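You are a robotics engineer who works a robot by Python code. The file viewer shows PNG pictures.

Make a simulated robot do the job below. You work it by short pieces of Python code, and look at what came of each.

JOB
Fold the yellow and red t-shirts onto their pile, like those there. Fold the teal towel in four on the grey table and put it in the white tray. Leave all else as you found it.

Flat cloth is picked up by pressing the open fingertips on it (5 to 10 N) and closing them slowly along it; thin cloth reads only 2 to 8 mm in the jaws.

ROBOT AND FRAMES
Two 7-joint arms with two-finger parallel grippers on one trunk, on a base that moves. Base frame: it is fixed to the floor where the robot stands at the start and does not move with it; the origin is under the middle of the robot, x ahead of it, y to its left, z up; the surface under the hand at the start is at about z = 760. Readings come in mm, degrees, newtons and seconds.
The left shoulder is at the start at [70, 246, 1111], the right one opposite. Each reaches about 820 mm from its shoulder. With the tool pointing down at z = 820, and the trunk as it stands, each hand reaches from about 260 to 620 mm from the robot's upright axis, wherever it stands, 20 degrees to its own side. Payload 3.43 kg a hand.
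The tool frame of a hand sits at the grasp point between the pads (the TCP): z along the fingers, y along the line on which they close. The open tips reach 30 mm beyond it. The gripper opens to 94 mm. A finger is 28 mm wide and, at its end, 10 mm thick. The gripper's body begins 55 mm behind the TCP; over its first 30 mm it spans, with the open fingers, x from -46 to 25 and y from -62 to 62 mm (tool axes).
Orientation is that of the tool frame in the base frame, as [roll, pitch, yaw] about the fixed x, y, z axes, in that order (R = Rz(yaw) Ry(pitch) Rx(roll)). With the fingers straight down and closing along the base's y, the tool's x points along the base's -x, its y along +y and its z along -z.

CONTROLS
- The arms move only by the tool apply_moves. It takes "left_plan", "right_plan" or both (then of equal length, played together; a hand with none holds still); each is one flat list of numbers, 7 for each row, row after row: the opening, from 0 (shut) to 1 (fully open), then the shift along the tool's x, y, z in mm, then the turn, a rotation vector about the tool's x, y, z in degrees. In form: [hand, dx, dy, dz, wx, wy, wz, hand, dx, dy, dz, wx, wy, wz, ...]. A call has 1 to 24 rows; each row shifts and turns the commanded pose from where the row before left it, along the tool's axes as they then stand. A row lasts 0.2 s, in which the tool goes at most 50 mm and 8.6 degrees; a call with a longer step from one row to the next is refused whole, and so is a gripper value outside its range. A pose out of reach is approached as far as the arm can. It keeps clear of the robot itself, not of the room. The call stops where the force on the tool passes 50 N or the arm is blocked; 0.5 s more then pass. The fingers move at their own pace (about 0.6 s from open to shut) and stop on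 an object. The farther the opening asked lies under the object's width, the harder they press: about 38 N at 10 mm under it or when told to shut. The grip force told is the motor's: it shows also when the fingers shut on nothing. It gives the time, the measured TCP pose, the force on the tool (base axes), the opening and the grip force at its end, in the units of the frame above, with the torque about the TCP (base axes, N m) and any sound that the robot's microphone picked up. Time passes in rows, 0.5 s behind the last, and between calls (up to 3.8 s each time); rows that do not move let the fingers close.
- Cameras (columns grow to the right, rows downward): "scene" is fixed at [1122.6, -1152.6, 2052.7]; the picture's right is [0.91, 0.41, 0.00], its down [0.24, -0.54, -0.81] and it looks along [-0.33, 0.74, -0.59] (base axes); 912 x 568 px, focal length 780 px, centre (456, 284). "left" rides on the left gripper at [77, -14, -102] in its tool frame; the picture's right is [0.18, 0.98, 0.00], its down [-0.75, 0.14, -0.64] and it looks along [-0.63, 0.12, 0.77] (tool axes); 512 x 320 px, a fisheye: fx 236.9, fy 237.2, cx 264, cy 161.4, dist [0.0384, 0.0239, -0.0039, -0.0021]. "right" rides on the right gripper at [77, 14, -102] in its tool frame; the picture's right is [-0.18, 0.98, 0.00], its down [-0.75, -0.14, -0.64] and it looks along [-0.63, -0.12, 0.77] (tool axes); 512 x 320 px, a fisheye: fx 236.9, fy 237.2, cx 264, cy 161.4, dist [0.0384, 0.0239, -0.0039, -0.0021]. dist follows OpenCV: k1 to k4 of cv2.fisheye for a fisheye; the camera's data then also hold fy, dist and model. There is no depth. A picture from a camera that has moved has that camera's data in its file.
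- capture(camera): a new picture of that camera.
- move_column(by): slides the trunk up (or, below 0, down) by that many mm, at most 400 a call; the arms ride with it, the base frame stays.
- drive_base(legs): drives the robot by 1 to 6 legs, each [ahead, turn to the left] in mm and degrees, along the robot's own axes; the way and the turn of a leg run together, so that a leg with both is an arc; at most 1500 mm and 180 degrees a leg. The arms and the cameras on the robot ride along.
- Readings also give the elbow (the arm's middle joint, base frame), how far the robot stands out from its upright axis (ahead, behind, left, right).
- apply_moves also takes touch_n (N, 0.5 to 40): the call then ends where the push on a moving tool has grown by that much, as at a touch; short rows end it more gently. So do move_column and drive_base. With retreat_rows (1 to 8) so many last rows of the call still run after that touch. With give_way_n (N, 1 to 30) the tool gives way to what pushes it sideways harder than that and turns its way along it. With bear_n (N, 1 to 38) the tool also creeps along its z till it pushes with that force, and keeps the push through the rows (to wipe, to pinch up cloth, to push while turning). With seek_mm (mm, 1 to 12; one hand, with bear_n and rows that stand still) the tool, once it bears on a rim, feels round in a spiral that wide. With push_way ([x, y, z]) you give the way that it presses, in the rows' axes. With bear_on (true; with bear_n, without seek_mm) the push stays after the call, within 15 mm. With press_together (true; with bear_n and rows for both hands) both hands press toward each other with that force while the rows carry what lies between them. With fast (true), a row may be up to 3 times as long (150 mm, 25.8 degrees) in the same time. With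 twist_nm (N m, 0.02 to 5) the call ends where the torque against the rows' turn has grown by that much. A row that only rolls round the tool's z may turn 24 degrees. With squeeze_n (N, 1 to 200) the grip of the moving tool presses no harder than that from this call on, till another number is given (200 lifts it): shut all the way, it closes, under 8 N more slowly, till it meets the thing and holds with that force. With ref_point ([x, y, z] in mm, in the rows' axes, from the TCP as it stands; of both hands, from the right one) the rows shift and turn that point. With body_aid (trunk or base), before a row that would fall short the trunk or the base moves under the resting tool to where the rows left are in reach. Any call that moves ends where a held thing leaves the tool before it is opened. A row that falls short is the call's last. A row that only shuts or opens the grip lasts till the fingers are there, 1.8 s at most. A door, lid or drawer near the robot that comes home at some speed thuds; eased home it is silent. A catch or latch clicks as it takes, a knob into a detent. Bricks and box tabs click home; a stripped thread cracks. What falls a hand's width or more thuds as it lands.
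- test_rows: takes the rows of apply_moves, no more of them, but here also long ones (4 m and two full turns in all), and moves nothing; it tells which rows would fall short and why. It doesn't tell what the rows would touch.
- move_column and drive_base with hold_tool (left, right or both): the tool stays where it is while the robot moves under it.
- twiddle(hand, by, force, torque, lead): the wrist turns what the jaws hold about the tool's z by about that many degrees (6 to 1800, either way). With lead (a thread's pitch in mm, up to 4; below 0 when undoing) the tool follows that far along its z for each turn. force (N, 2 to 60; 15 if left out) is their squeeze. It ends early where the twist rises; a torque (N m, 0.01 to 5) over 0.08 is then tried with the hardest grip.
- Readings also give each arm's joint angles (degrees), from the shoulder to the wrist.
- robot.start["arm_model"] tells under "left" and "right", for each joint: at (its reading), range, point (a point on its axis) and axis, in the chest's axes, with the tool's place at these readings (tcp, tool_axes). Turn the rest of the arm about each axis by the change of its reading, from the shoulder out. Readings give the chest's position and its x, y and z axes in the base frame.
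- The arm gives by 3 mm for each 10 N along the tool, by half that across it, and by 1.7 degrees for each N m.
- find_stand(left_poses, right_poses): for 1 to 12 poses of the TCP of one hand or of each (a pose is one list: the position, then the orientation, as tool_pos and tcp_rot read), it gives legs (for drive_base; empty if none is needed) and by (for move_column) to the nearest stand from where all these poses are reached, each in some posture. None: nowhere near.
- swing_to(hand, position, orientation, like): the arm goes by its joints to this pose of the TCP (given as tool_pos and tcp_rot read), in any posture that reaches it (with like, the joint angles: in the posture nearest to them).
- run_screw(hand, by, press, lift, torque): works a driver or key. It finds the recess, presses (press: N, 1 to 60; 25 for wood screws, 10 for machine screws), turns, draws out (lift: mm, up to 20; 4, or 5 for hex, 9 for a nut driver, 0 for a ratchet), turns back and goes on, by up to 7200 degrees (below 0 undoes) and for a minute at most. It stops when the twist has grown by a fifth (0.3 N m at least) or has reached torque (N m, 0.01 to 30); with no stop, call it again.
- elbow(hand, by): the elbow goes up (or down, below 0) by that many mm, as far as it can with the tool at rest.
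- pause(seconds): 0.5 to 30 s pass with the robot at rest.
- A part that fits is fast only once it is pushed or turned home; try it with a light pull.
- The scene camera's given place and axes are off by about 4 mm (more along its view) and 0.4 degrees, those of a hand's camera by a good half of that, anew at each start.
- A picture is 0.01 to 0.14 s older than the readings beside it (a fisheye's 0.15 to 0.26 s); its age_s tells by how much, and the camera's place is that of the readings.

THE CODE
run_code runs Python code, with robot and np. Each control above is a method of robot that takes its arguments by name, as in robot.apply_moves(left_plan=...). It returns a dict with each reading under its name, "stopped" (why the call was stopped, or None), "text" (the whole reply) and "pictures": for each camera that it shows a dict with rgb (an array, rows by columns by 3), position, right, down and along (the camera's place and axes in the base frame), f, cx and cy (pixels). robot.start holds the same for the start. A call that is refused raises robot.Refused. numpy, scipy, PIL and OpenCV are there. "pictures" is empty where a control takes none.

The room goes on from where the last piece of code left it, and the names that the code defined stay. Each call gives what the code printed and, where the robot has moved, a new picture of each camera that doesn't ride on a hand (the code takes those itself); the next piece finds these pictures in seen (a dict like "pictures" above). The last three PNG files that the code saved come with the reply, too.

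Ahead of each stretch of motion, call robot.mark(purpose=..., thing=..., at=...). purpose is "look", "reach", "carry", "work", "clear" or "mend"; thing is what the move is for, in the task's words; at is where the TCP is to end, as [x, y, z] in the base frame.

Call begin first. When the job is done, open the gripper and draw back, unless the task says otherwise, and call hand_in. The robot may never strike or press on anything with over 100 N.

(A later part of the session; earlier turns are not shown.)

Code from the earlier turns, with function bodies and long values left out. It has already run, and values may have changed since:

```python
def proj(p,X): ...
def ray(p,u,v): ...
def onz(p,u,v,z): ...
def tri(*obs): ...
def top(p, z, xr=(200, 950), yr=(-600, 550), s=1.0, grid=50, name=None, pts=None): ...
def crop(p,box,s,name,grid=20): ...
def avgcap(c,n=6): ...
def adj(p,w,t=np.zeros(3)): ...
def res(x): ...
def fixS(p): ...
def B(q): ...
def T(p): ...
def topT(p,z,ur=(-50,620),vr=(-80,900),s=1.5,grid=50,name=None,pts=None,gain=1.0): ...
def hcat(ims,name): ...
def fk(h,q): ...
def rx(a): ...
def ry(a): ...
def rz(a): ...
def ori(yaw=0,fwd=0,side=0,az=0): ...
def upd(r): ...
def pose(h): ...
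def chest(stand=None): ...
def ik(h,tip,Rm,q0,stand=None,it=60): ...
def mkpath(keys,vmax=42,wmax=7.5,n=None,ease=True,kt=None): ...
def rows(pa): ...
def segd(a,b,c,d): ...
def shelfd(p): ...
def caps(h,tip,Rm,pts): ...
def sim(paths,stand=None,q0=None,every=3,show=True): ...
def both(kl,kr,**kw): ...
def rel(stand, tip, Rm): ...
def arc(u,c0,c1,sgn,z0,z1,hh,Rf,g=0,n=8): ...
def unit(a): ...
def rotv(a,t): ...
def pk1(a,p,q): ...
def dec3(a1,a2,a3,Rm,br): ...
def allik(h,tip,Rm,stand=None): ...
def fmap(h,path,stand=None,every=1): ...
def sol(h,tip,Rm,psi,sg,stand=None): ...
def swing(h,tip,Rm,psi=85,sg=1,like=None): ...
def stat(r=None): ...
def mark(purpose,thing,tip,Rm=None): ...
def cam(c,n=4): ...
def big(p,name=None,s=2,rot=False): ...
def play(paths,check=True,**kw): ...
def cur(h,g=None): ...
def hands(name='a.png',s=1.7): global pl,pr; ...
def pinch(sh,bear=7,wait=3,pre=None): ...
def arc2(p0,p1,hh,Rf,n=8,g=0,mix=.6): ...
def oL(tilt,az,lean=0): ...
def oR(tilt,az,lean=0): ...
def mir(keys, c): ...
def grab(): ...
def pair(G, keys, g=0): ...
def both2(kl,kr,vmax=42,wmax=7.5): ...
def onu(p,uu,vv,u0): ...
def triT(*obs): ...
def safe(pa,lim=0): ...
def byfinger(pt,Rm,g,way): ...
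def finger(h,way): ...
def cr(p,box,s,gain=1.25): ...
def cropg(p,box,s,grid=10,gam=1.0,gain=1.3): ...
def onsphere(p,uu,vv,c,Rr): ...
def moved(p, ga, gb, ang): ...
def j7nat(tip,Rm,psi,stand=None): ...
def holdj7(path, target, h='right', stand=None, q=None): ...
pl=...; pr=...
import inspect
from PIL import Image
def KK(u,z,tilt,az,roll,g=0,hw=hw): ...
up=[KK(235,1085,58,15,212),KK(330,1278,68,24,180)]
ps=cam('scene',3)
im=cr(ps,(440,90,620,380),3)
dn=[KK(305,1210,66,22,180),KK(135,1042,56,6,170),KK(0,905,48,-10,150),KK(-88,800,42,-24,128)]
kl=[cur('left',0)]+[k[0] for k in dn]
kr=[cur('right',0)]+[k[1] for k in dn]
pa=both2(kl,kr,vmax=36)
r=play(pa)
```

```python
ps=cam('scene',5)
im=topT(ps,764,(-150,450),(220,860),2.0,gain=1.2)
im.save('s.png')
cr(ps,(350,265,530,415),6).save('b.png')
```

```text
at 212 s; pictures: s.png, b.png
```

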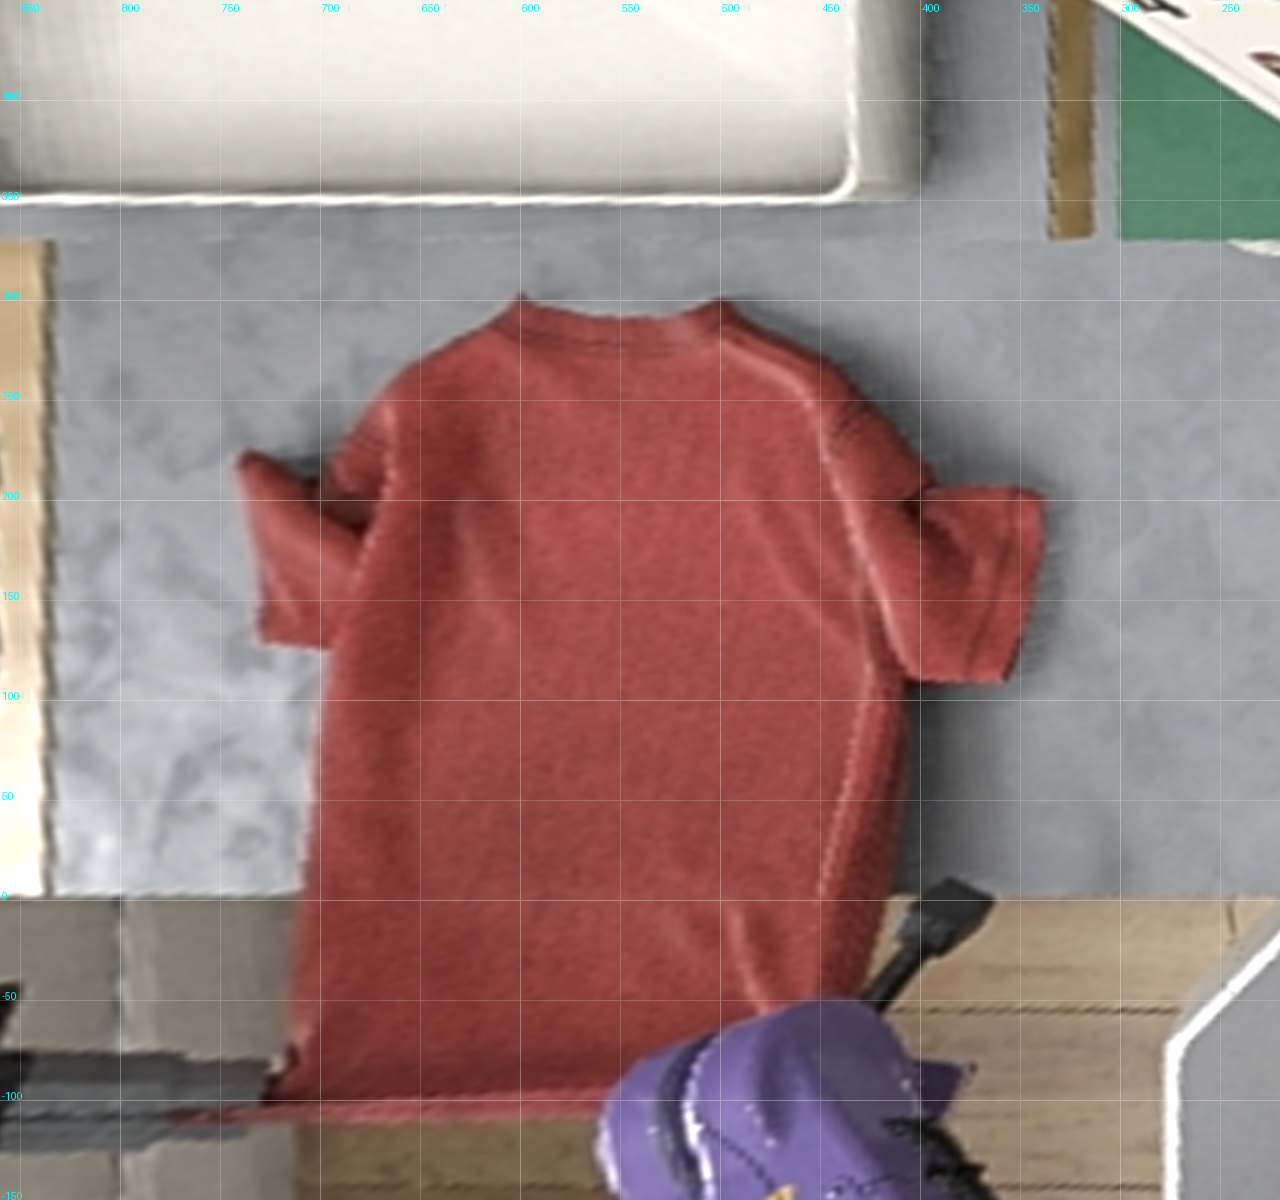

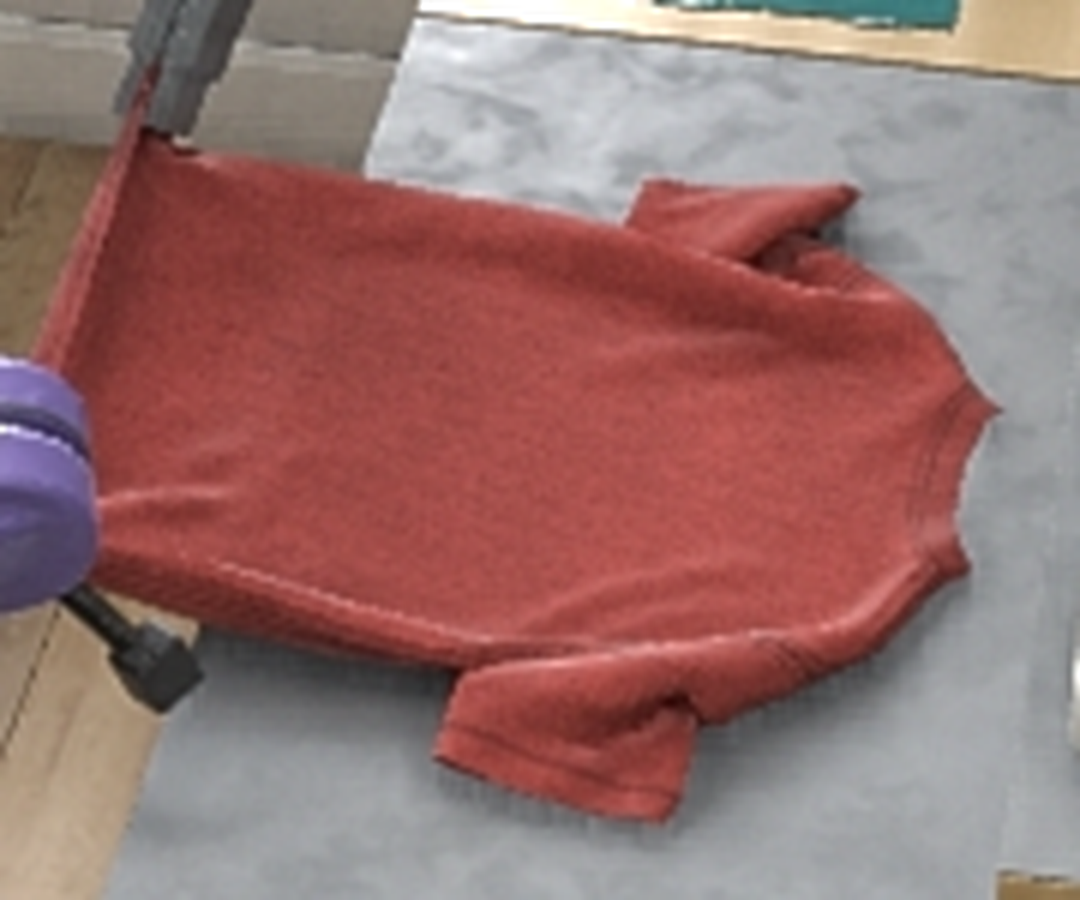

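```python
print(pa['left'][-1])
c0=551
tl,Rl=pose('left'); tr,Rr=pose('right')
kl=[(tl,Rl,40),(tl+[0,32,12],Rl,40),(np.array([40,c0+165,880]),oL(40,5),38),(np.array([225,c0+112,835]),oL(38,32),36)]
kr=[(tr,Rr,40),(tr+[0,-32,22],Rr,40),(np.array([40,c0-170,895]),oR(40,5)@rz(65),38),(np.array([225,c0-112,835]),oR(38,32),36)]
pa=both2(kl,kr)
pa={'left':[(tl,Rl,40)]*2+list(pa['left']),'right':[(tr,Rr,40)]*2+list(pa['right'])}
print(len(pa['left'])); sim(pa,every=3); print(safe(pa))
```

```text
(array([-88. , 687.7, 800. ]), array([[-3.02264232e-01, -9.13545458e-01, -2.72159937e-01],
       [-6.78896580e-01,  4.06736643e-01, -6.11281226e-01],
       [ 6.69130606e-01, -1.66533454e-16, -7.43144825e-01]]), np.float64(0.0))
17
 0 l e0 q[ 71  81  78 136  92  62 -93] el[-213 1076 1080] sh321 | r e0 q[ 59  83  91 136  91  65  33] el[-223   17 1076] sh321 | arms 270
 3 l e0 q[ 72  85  79 136  93  65 -97] el[-230 1080 1087] sh319 | r e0 q[ 60  87  92 136  93  67  29] el[-240   14 1087] sh318 | arms 307
 6 l e0 q[ 76  92  83 139  96  65 -88] el[-259 1084 1100] sh307 | r e0 q[ 66  93  98 140  95  70  16] el[-263   11 1106] sh303 | arms 332
 9 l e0 q[ 81  85  88 131  96  62 -69] el[-224 1079 1099] sh255 | r e0 q[ 70  85 102 132  94  66   1] el[-225   16 1095] sh231 | arms 322
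12 l e0 q[ 82  73  88 120  88  56 -48] el[-166 1061 1091] sh202 | r e0 q[ 72  70 102 121  81  64 -11] el[-159   38 1075] sh171 | arms 286
15 l e0 q[ 81  56  86 104  78  50 -28] el[ -94 1016 1076] sh136 | r e0 q[ 71  54  98 104  71  57 -25] el[ -95   84 1051] sh131 | arms 217
16 l e0 q[ 80  53  86 101  77  49 -26] el[ -84 1007 1073] sh128 | r e0 q[ 71  52  97 101  70  55 -27] el[ -86   92 1046] sh128 | arms 207
{'err': 0, 'shelf': 128, 'arms': 207, 'table': 67}
{'err': 0, 'shelf': 128, 'arms': 207, 'table': 67}
True
at 212 s; pictures: none, as the robot has not moved
```

```python
mark('clear','red t-shirt: let the hem go',pa['left'][5][0],pa['left'][5][1])
PA=pa
r=play({h:PA[h][:6] for h in PA}); stat(r)
hands()
```

```text
l tip [-75.8 718.6 830.9] z [-0.2  -0.63 -0.75] x [-0.22 -0.71  0.66] F [ 0.3  0.8 -0.9] w 39.9 g 0.1 q [ 75  91  80 139  95  66 -94] el [-259. 1084. 1098.]
r tip [-75.5 368.4 845.2] z [-0.2   0.6  -0.78] x [ 0.97 -0.02 -0.26] F [-0.  -1.3  0.4] w 39.6 g 0.1 q [ 65  93  95 140  94  70  21] el [-264.   10. 1104.]
chest [-349.  547. 1109.] 0.0 t 214.4
l tip [-75.8 718.6 830.9] z [-0.2  -0.63 -0.75] x [-0.22 -0.71  0.66] F [ 0.3  0.8 -0.9] w 39.9 g 0.1 q [ 75  91  80 139  95  66 -94] el [-259. 1084. 1098.]
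r tip [-75.5 368.4 845.2] z [-0.2   0.6  -0.78] x [ 0.97 -0.02 -0.26] F [-0.  -1.3  0.4] w 39.6 g 0.1 q [ 65  93  95 140  94  70  21] el [-264.   10. 1104.]
chest [-349.  547. 1109.] 0.0 t 214.4
at 216 s; pictures: scene, a.png
```

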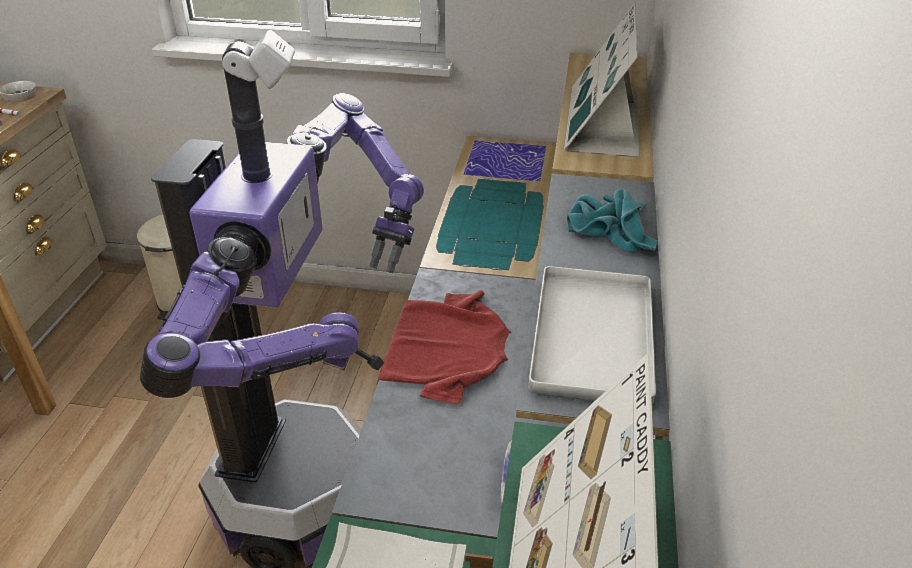

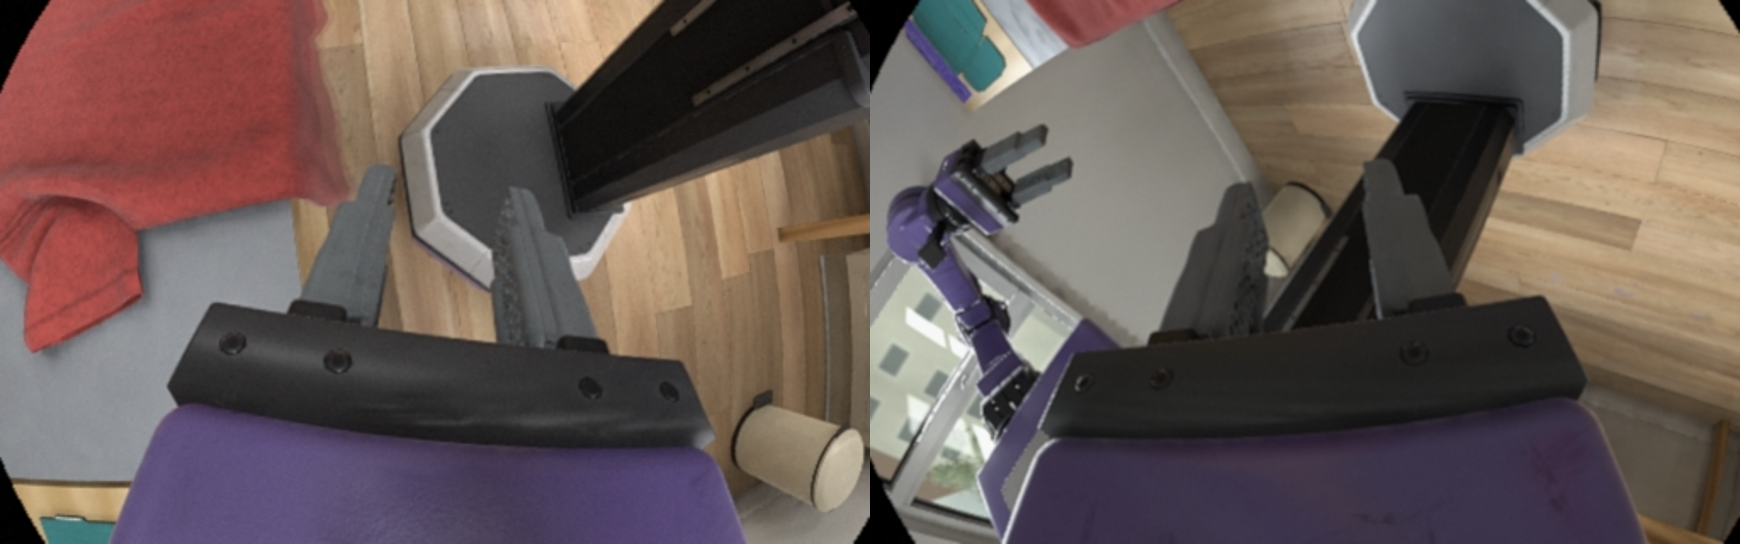

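```python
ps=cam('scene',5)
im=topT(ps,764,(-100,400),(240,860),2.0,gain=1.2)
im.save('s.png')
```

```text
at 216 s; pictures: s.png
```

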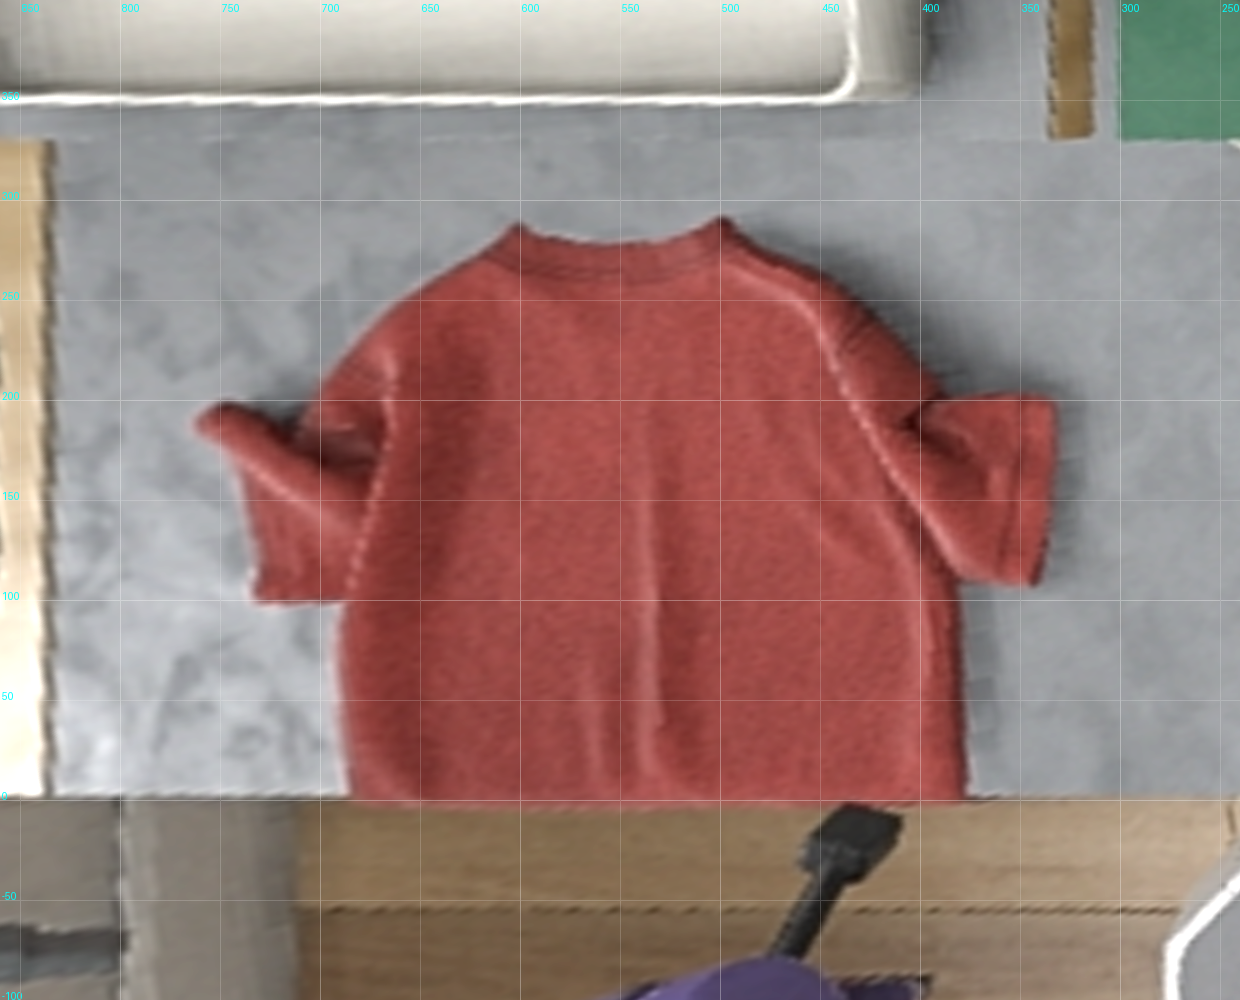

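```python
RL=oL(36,30); RR=oR(36,30)
gl=np.array([238,640,772.]); gr=np.array([248,455,772.])
kl=[cur('left',40),(np.array([50,c0+160,880]),oL(40,6),38),(gl-RL[:,2]*55,RL,36)]
kr=[cur('right',40),(np.array([50,c0-170,890]),oR(40,6)@rz(62),38),(gr-RR[:,2]*55,RR,36)]
pa=both2(kl,kr); print(len(pa['left']),safe(pa))
mark('reach','red t-shirt: shoulders',gl,RL)
r=play(pa); stat(r)
hands()
hcat([topT(pl,766,(120,340),(540,800),3,gain=1.2),topT(pr,766,(120,340),(300,560),3,gain=1.2)],'b.png')
```

```text
{'err': 0, 'shelf': 127, 'arms': 223, 'table': 92}
13 True
l tip [221.9 668.8 817.2] z [ 0.29 -0.51 -0.81] x [ 0.41 -0.7   0.59] F [ 1.   0.6 -0.6] w 36.9 g 0.1 q [ 80  52  85  99  79  50 -30] el [ -82. 1004. 1071.]
r tip [231.7 426.8 817.7] z [ 0.3   0.51 -0.81] x [0.41 0.7  0.59] F [-1.5 -1.3  0.1] w 36.6 g 0.1 q [ 71  51  96  97  73  56 -33] el [ -83.   95. 1046.]
chest [-349.  548. 1109.] 0.0 t 218.7
l tip [221.9 668.8 817.2] z [ 0.29 -0.51 -0.81] x [ 0.41 -0.7   0.59] F [ 1.   0.6 -0.6] w 36.9 g 0.1 q [ 80  52  85  99  79  50 -30] el [ -82. 1004. 1071.]
r tip [231.7 426.8 817.7] z [ 0.3   0.51 -0.81] x [0.41 0.7  0.59] F [-1.5 -1.3  0.1] w 36.6 g 0.1 q [ 71  51  96  97  73  56 -33] el [ -83.   95. 1046.]
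chest [-349.  548. 1109.] 0.0 t 218.7
at 219 s; pictures: scene, a.png, b.png
```

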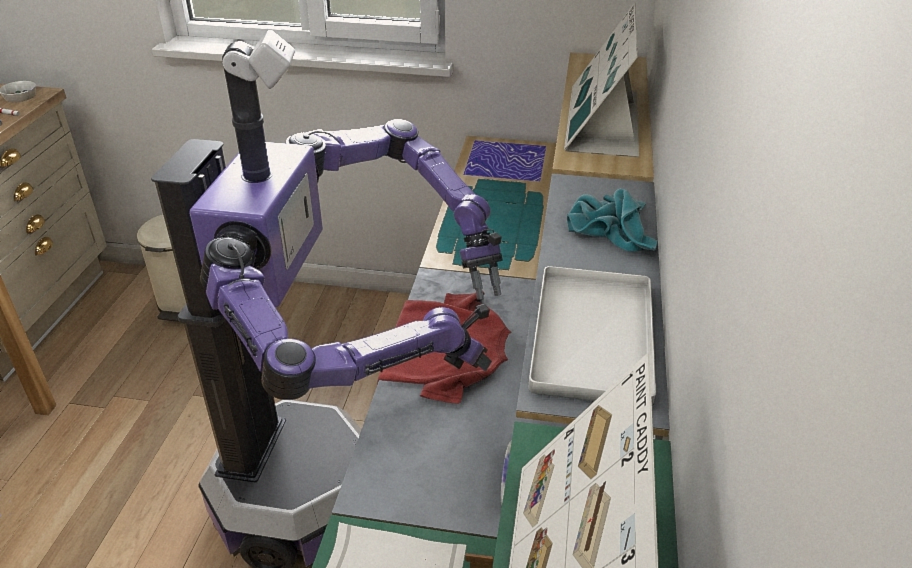

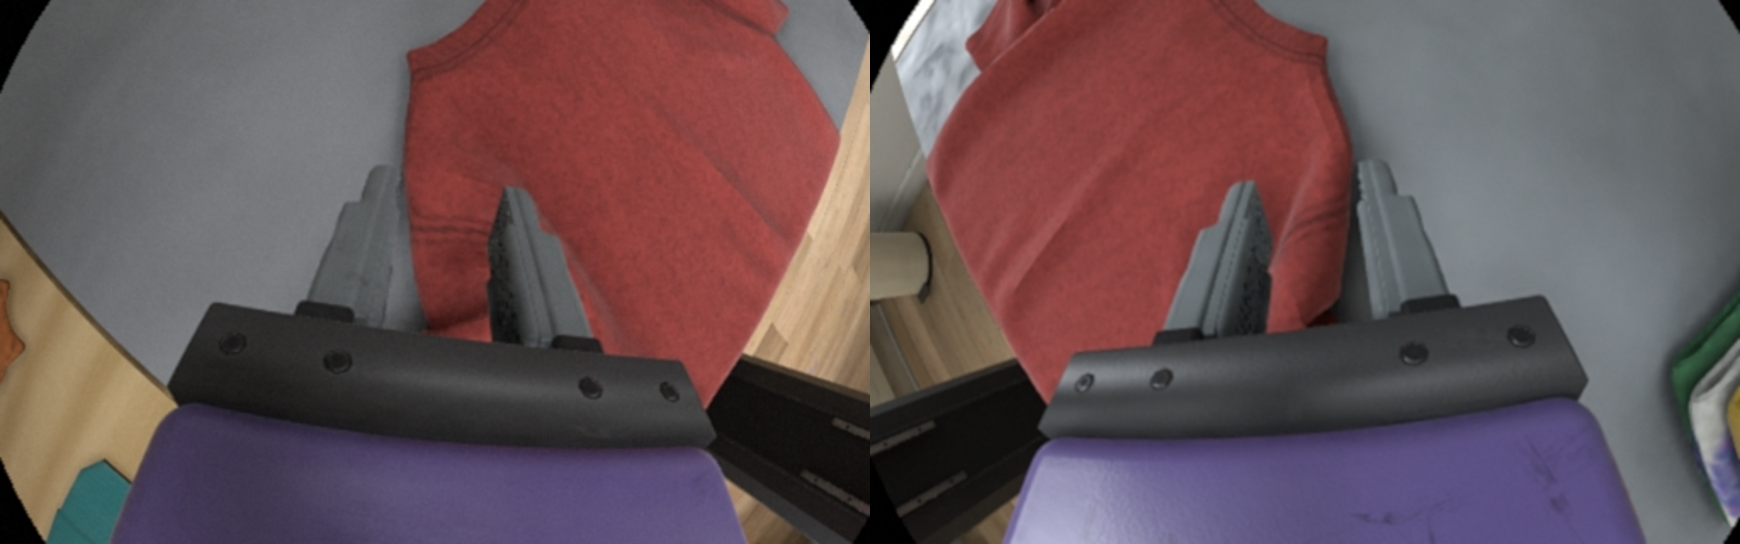

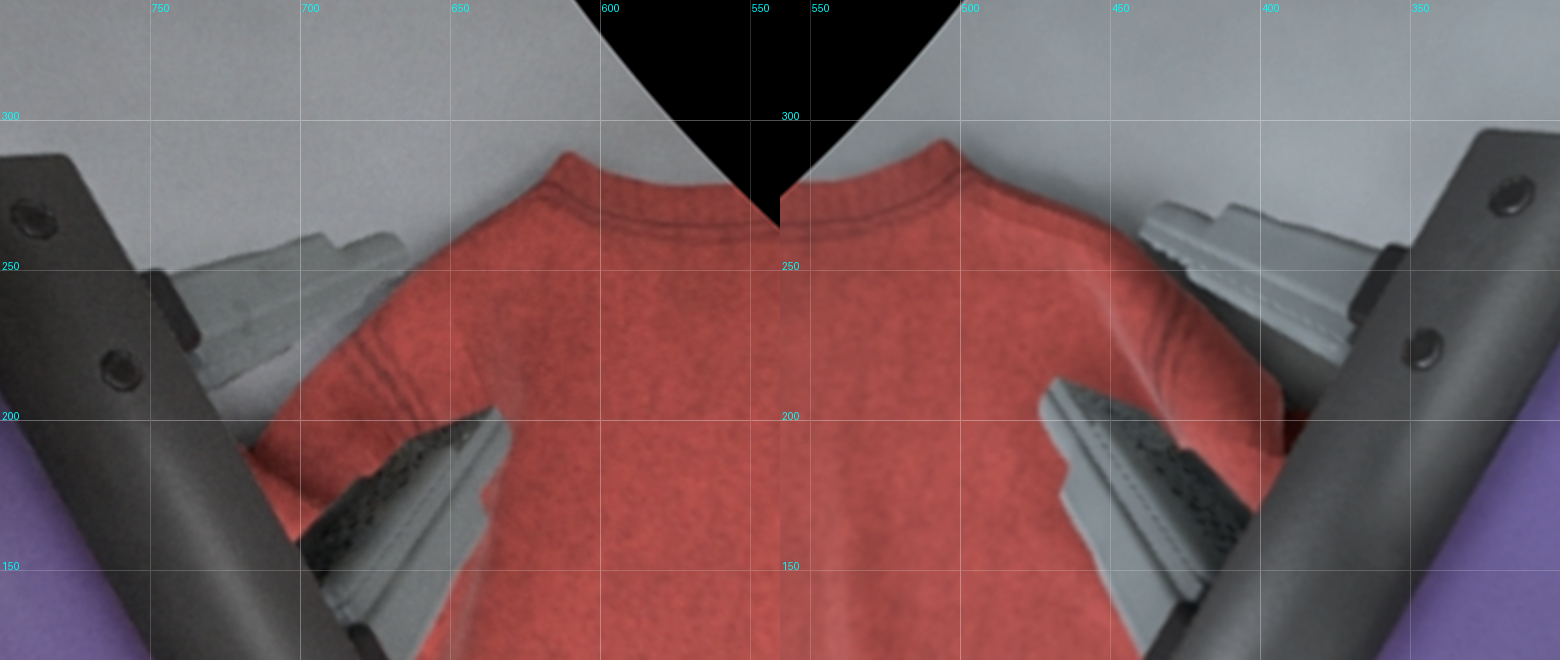

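```python
import dis
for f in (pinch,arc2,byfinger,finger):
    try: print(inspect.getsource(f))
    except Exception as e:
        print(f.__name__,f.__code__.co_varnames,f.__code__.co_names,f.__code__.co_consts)
dis.dis(pinch)
```

```text
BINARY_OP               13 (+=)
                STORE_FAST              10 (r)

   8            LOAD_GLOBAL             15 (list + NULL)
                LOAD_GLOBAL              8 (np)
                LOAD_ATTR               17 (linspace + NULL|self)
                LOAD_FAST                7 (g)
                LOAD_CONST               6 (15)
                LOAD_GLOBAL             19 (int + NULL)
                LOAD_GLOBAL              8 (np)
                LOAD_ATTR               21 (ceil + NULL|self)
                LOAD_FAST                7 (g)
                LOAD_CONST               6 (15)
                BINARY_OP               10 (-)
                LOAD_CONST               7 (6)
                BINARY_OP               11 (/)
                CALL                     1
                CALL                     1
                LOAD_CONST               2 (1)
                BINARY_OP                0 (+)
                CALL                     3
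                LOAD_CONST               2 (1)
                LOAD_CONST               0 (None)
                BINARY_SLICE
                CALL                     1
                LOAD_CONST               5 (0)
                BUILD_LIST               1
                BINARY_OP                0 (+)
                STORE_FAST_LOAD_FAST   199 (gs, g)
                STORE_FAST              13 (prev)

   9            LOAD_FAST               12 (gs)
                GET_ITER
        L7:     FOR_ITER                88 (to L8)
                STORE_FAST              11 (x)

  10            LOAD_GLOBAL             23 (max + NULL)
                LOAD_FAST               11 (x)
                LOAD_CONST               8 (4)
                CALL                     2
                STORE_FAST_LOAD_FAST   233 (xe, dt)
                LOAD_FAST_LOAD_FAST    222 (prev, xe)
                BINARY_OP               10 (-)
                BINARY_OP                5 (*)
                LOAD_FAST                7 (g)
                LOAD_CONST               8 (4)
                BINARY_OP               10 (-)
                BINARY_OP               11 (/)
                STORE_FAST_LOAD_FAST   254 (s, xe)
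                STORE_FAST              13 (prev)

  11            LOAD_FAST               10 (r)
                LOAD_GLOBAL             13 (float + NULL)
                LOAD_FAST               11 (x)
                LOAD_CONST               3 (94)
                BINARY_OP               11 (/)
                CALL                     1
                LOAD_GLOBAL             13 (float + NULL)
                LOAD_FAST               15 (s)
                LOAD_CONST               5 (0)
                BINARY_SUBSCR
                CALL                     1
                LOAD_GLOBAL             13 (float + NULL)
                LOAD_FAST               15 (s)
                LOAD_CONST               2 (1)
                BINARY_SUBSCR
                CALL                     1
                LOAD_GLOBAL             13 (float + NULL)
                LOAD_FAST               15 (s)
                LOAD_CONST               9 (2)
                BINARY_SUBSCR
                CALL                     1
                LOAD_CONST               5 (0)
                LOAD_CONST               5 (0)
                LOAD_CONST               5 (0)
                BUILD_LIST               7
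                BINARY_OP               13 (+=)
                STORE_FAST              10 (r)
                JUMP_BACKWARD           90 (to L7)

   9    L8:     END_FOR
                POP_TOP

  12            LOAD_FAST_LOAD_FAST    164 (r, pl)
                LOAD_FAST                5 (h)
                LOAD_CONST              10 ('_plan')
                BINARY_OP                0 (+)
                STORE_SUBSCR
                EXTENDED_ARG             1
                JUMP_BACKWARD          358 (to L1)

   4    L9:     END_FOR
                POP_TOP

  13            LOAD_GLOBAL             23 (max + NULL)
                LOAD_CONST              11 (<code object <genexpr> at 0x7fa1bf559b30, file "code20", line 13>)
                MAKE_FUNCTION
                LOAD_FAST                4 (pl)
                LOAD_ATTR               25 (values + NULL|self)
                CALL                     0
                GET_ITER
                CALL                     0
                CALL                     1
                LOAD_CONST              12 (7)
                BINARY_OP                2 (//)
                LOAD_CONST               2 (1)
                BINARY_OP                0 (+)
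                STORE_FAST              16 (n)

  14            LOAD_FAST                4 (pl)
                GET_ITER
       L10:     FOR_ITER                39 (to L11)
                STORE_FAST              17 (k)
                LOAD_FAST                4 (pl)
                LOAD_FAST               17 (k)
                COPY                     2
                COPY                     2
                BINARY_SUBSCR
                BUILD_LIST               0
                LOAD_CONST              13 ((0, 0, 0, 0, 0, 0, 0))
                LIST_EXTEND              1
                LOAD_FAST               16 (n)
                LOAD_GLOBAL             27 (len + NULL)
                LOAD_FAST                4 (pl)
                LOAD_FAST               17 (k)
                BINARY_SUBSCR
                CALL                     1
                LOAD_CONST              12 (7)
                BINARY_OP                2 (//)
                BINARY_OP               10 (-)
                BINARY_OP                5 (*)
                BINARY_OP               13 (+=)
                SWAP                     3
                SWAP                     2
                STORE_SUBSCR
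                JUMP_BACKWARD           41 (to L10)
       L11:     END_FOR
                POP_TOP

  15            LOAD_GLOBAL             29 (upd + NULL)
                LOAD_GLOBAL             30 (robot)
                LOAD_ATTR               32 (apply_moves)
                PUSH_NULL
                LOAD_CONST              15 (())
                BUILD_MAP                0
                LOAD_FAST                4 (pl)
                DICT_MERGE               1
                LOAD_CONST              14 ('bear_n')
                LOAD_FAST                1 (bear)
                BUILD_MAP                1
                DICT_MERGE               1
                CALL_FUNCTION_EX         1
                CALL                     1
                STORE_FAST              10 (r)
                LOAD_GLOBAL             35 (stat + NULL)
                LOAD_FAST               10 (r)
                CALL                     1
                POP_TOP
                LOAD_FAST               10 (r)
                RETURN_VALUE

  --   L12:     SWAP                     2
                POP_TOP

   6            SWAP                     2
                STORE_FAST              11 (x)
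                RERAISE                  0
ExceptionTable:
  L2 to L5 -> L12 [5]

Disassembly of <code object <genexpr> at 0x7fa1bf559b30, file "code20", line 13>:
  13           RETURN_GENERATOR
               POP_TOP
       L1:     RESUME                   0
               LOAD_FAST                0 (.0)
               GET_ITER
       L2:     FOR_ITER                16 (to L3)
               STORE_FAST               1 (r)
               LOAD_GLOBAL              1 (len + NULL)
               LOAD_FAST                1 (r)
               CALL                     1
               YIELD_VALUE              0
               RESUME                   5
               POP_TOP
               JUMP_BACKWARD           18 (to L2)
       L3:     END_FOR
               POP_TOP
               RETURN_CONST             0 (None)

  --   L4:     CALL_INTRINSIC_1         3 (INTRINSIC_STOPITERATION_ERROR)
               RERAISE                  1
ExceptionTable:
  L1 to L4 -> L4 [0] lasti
at 219 s; pictures: none, as the robot has not moved
```

```python
gl=np.array([240,643,772.]); gr=np.array([249,454,772.])
pa=both2([cur('left',36),(gl-RL[:,2]*4,RL,36)],[cur('right',36),(gr-RR[:,2]*4,RR,36)],vmax=25)
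mark('reach','red t-shirt: pinch both shoulders',gl,RL)
r=play(pa)
r=pinch({'left':np.zeros(3),'right':np.zeros(3)},bear=7,wait=3)
hands()
```

```text
l tip [238.2 645.2 775.1] z [ 0.3  -0.51 -0.81] x [ 0.4  -0.7   0.59] F [ 1.1  0.6 -0.4] w 36.9 g 0.1 q [ 76  45  84  91  78  45 -30] el [ -61.  977. 1051.]
r tip [247.4 451.5 775. ] z [ 0.29  0.51 -0.81] x [0.4  0.7  0.59] F [-0.3 -0.9 -0.5] w 36.6 g 0.1 q [ 68  43  94  88  73  51 -34] el [ -63.  124. 1026.]
chest [-349.  548. 1109.] 0.0 t 219.7
l tip [241.  638.2 769.8] z [ 0.3  -0.51 -0.8 ] x [ 0.4  -0.7   0.59] F [-0.2  0.3  7.5] w 2.4 g 38.1 q [ 75  43  84  89  79  44 -30] el [ -56.  971. 1047.]
r tip [249.9 458.  769.7] z [ 0.3   0.51 -0.81] x [0.4  0.7  0.59] F [-2.1 -1.1  6.8] w 3.0 g 37.8 q [ 68  42  94  87  73  51 -34] el [ -60.  131. 1023.]
chest [-351.  547. 1109.] 0.0 t 223.8
at 224 s; pictures: scene, a.png
```

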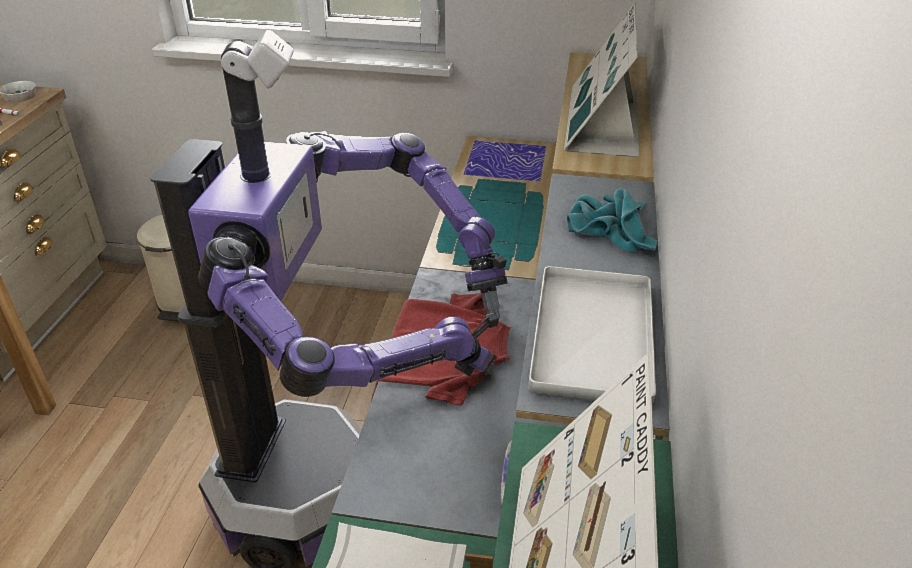

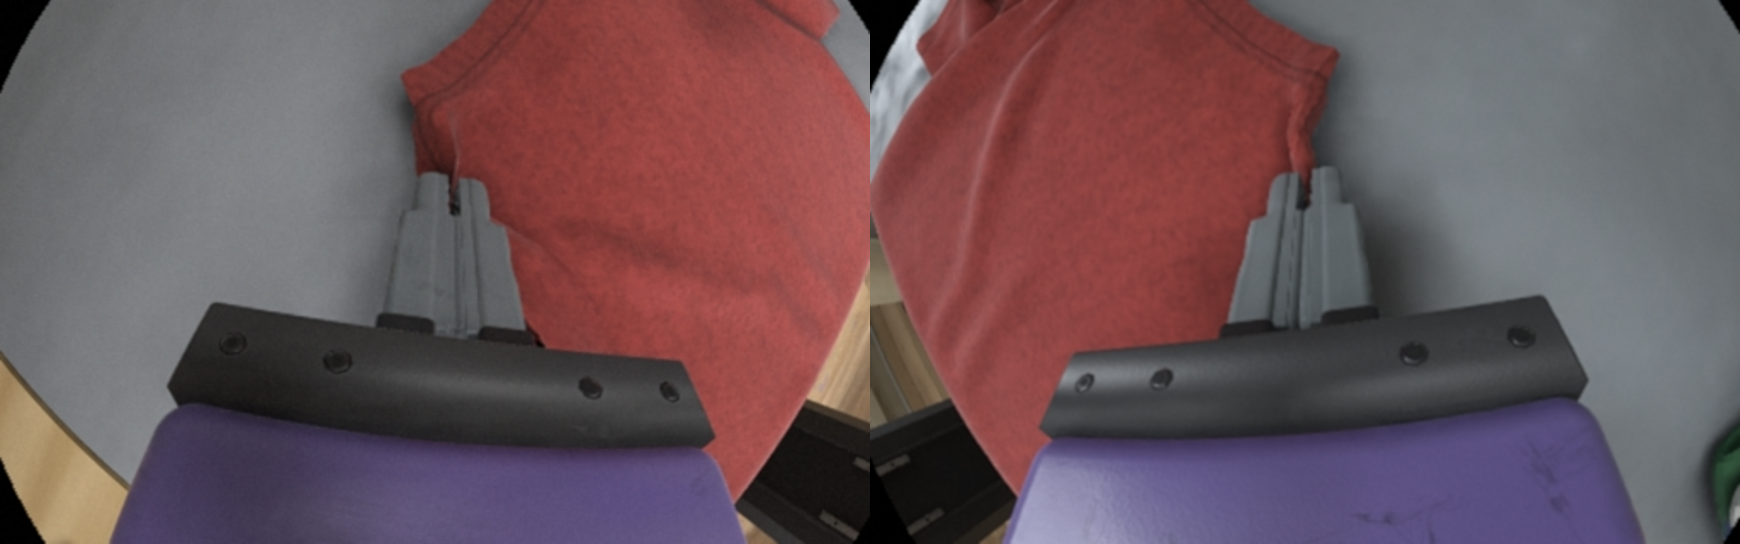

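```python
kl=[cur('left',0),(np.array([262,639,788.]),RL,0),(np.array([368,634,786.]),oL(38,32),0)]
kr=[cur('right',0),(np.array([269,455,788.]),RR,0),(np.array([372,448,786.]),oR(38,32),0)]
pa=both2(kl,kr,vmax=28); print(len(pa['left']),safe(pa))
mark('work','red t-shirt: draw it flat onto the grey table',kl[-1][0],kl[-1][1])
r=play(pa)
hands()
```

```text
{'err': 0, 'shelf': 56, 'arms': 163, 'table': 45}
7 True
l tip [368.9 634.8 780.9] z [ 0.32 -0.52 -0.79] x [ 0.42 -0.67  0.61] F [ 0.7  0.1 -1.1] w 2.4 g 38.2 q [ 75  20  91  45  94  55 -60] el [  -7.  864. 1036.]
r tip [372.7 447.1 781.2] z [ 0.32  0.52 -0.79] x [0.42 0.67 0.61] F [-1.4 -0.6  0.2] w 3.0 g 38.2 q [ 72  20  99  43  88  59 -62] el [ -10.  229. 1025.]
chest [-349.  548. 1109.] 0.0 t 226.1
at 227 s; pictures: scene, a.png
```

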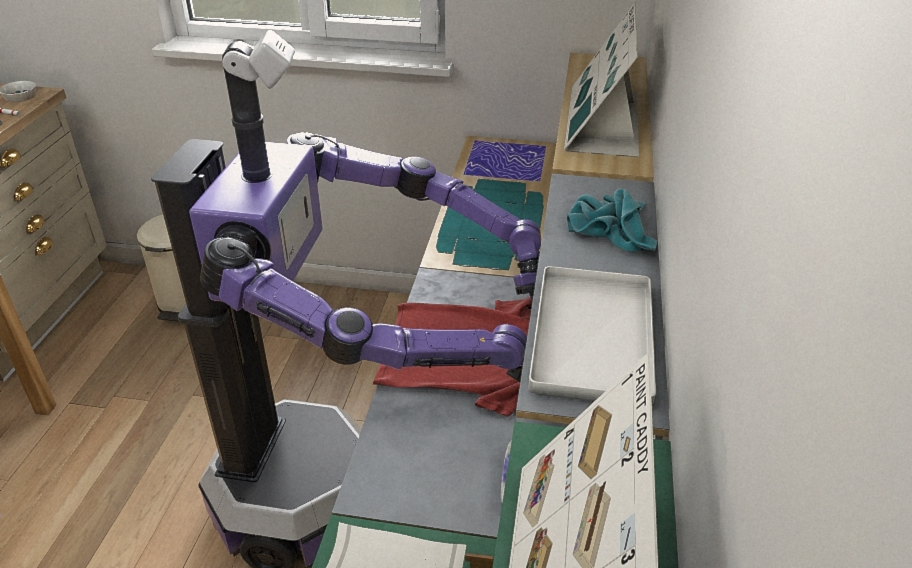

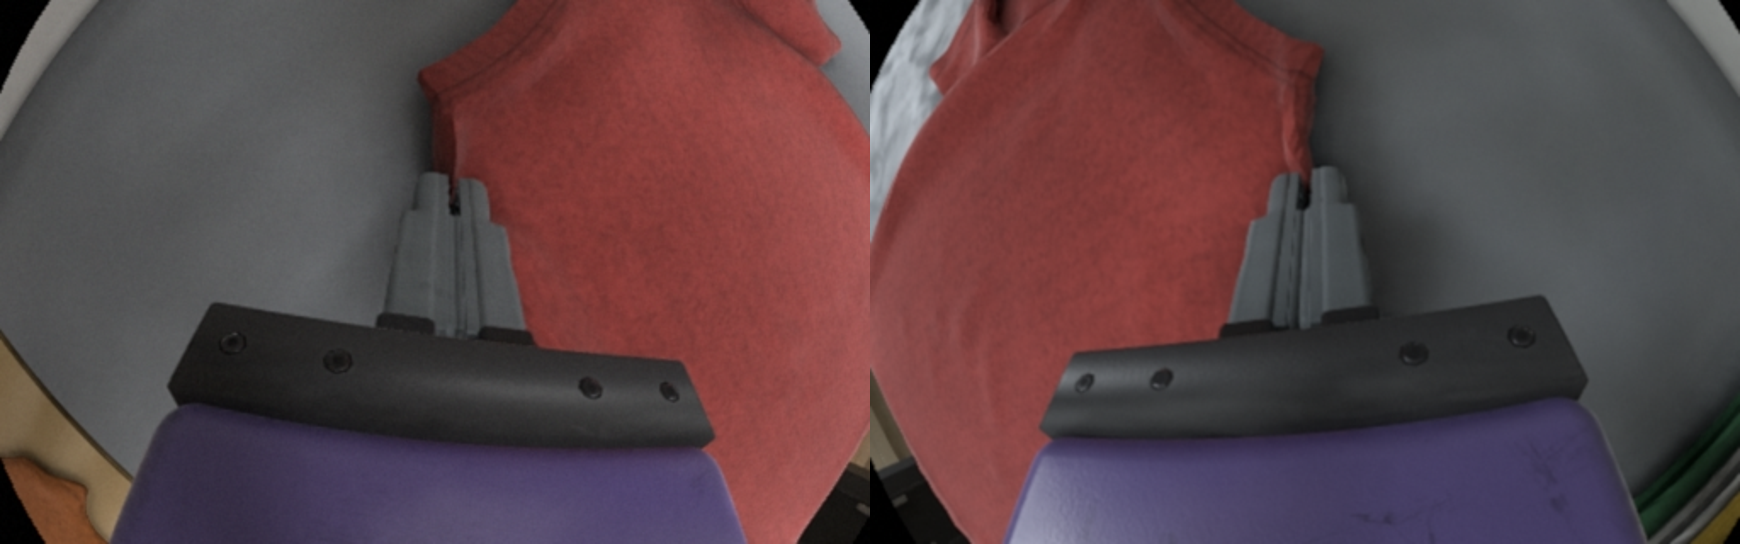

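```python
mark('work','red t-shirt: draw it flat onto the grey table',pose('left')[0]+[60,0,0],pose('left')[1])
r=upd(robot.drive_base(legs=[[60,0]])); stat(r)
ps=cam('scene',5)
topT(ps,764,(-40,400),(240,860),2.0,gain=1.2).save('s.png')
hands()
hcat([topT(pl,766,(0,520),(240,840),1.4,gain=1.2),topT(pr,766,(0,520),(240,840),1.4,gain=1.2)],'b.png')
```

```text
l tip [429.9 634.5 779.7] z [ 0.32 -0.52 -0.79] x [ 0.42 -0.67  0.61] F [ 0.9  0.4 -0.6] w 2.4 g 38.2 q [ 75  20  91  45  94  55 -60] el [  54.  864. 1036.]
r tip [433.5 446.9 780.1] z [ 0.32  0.52 -0.79] x [0.42 0.67 0.61] F [-0.6 -0.9  0.1] w 3.0 g 37.0 q [ 72  20  99  43  88  59 -62] el [  49.  230. 1025.]
chest [-288.  548. 1109.] -0.0 t 228.5
at 228 s; pictures: scene, s.png, a.png, b.png
```

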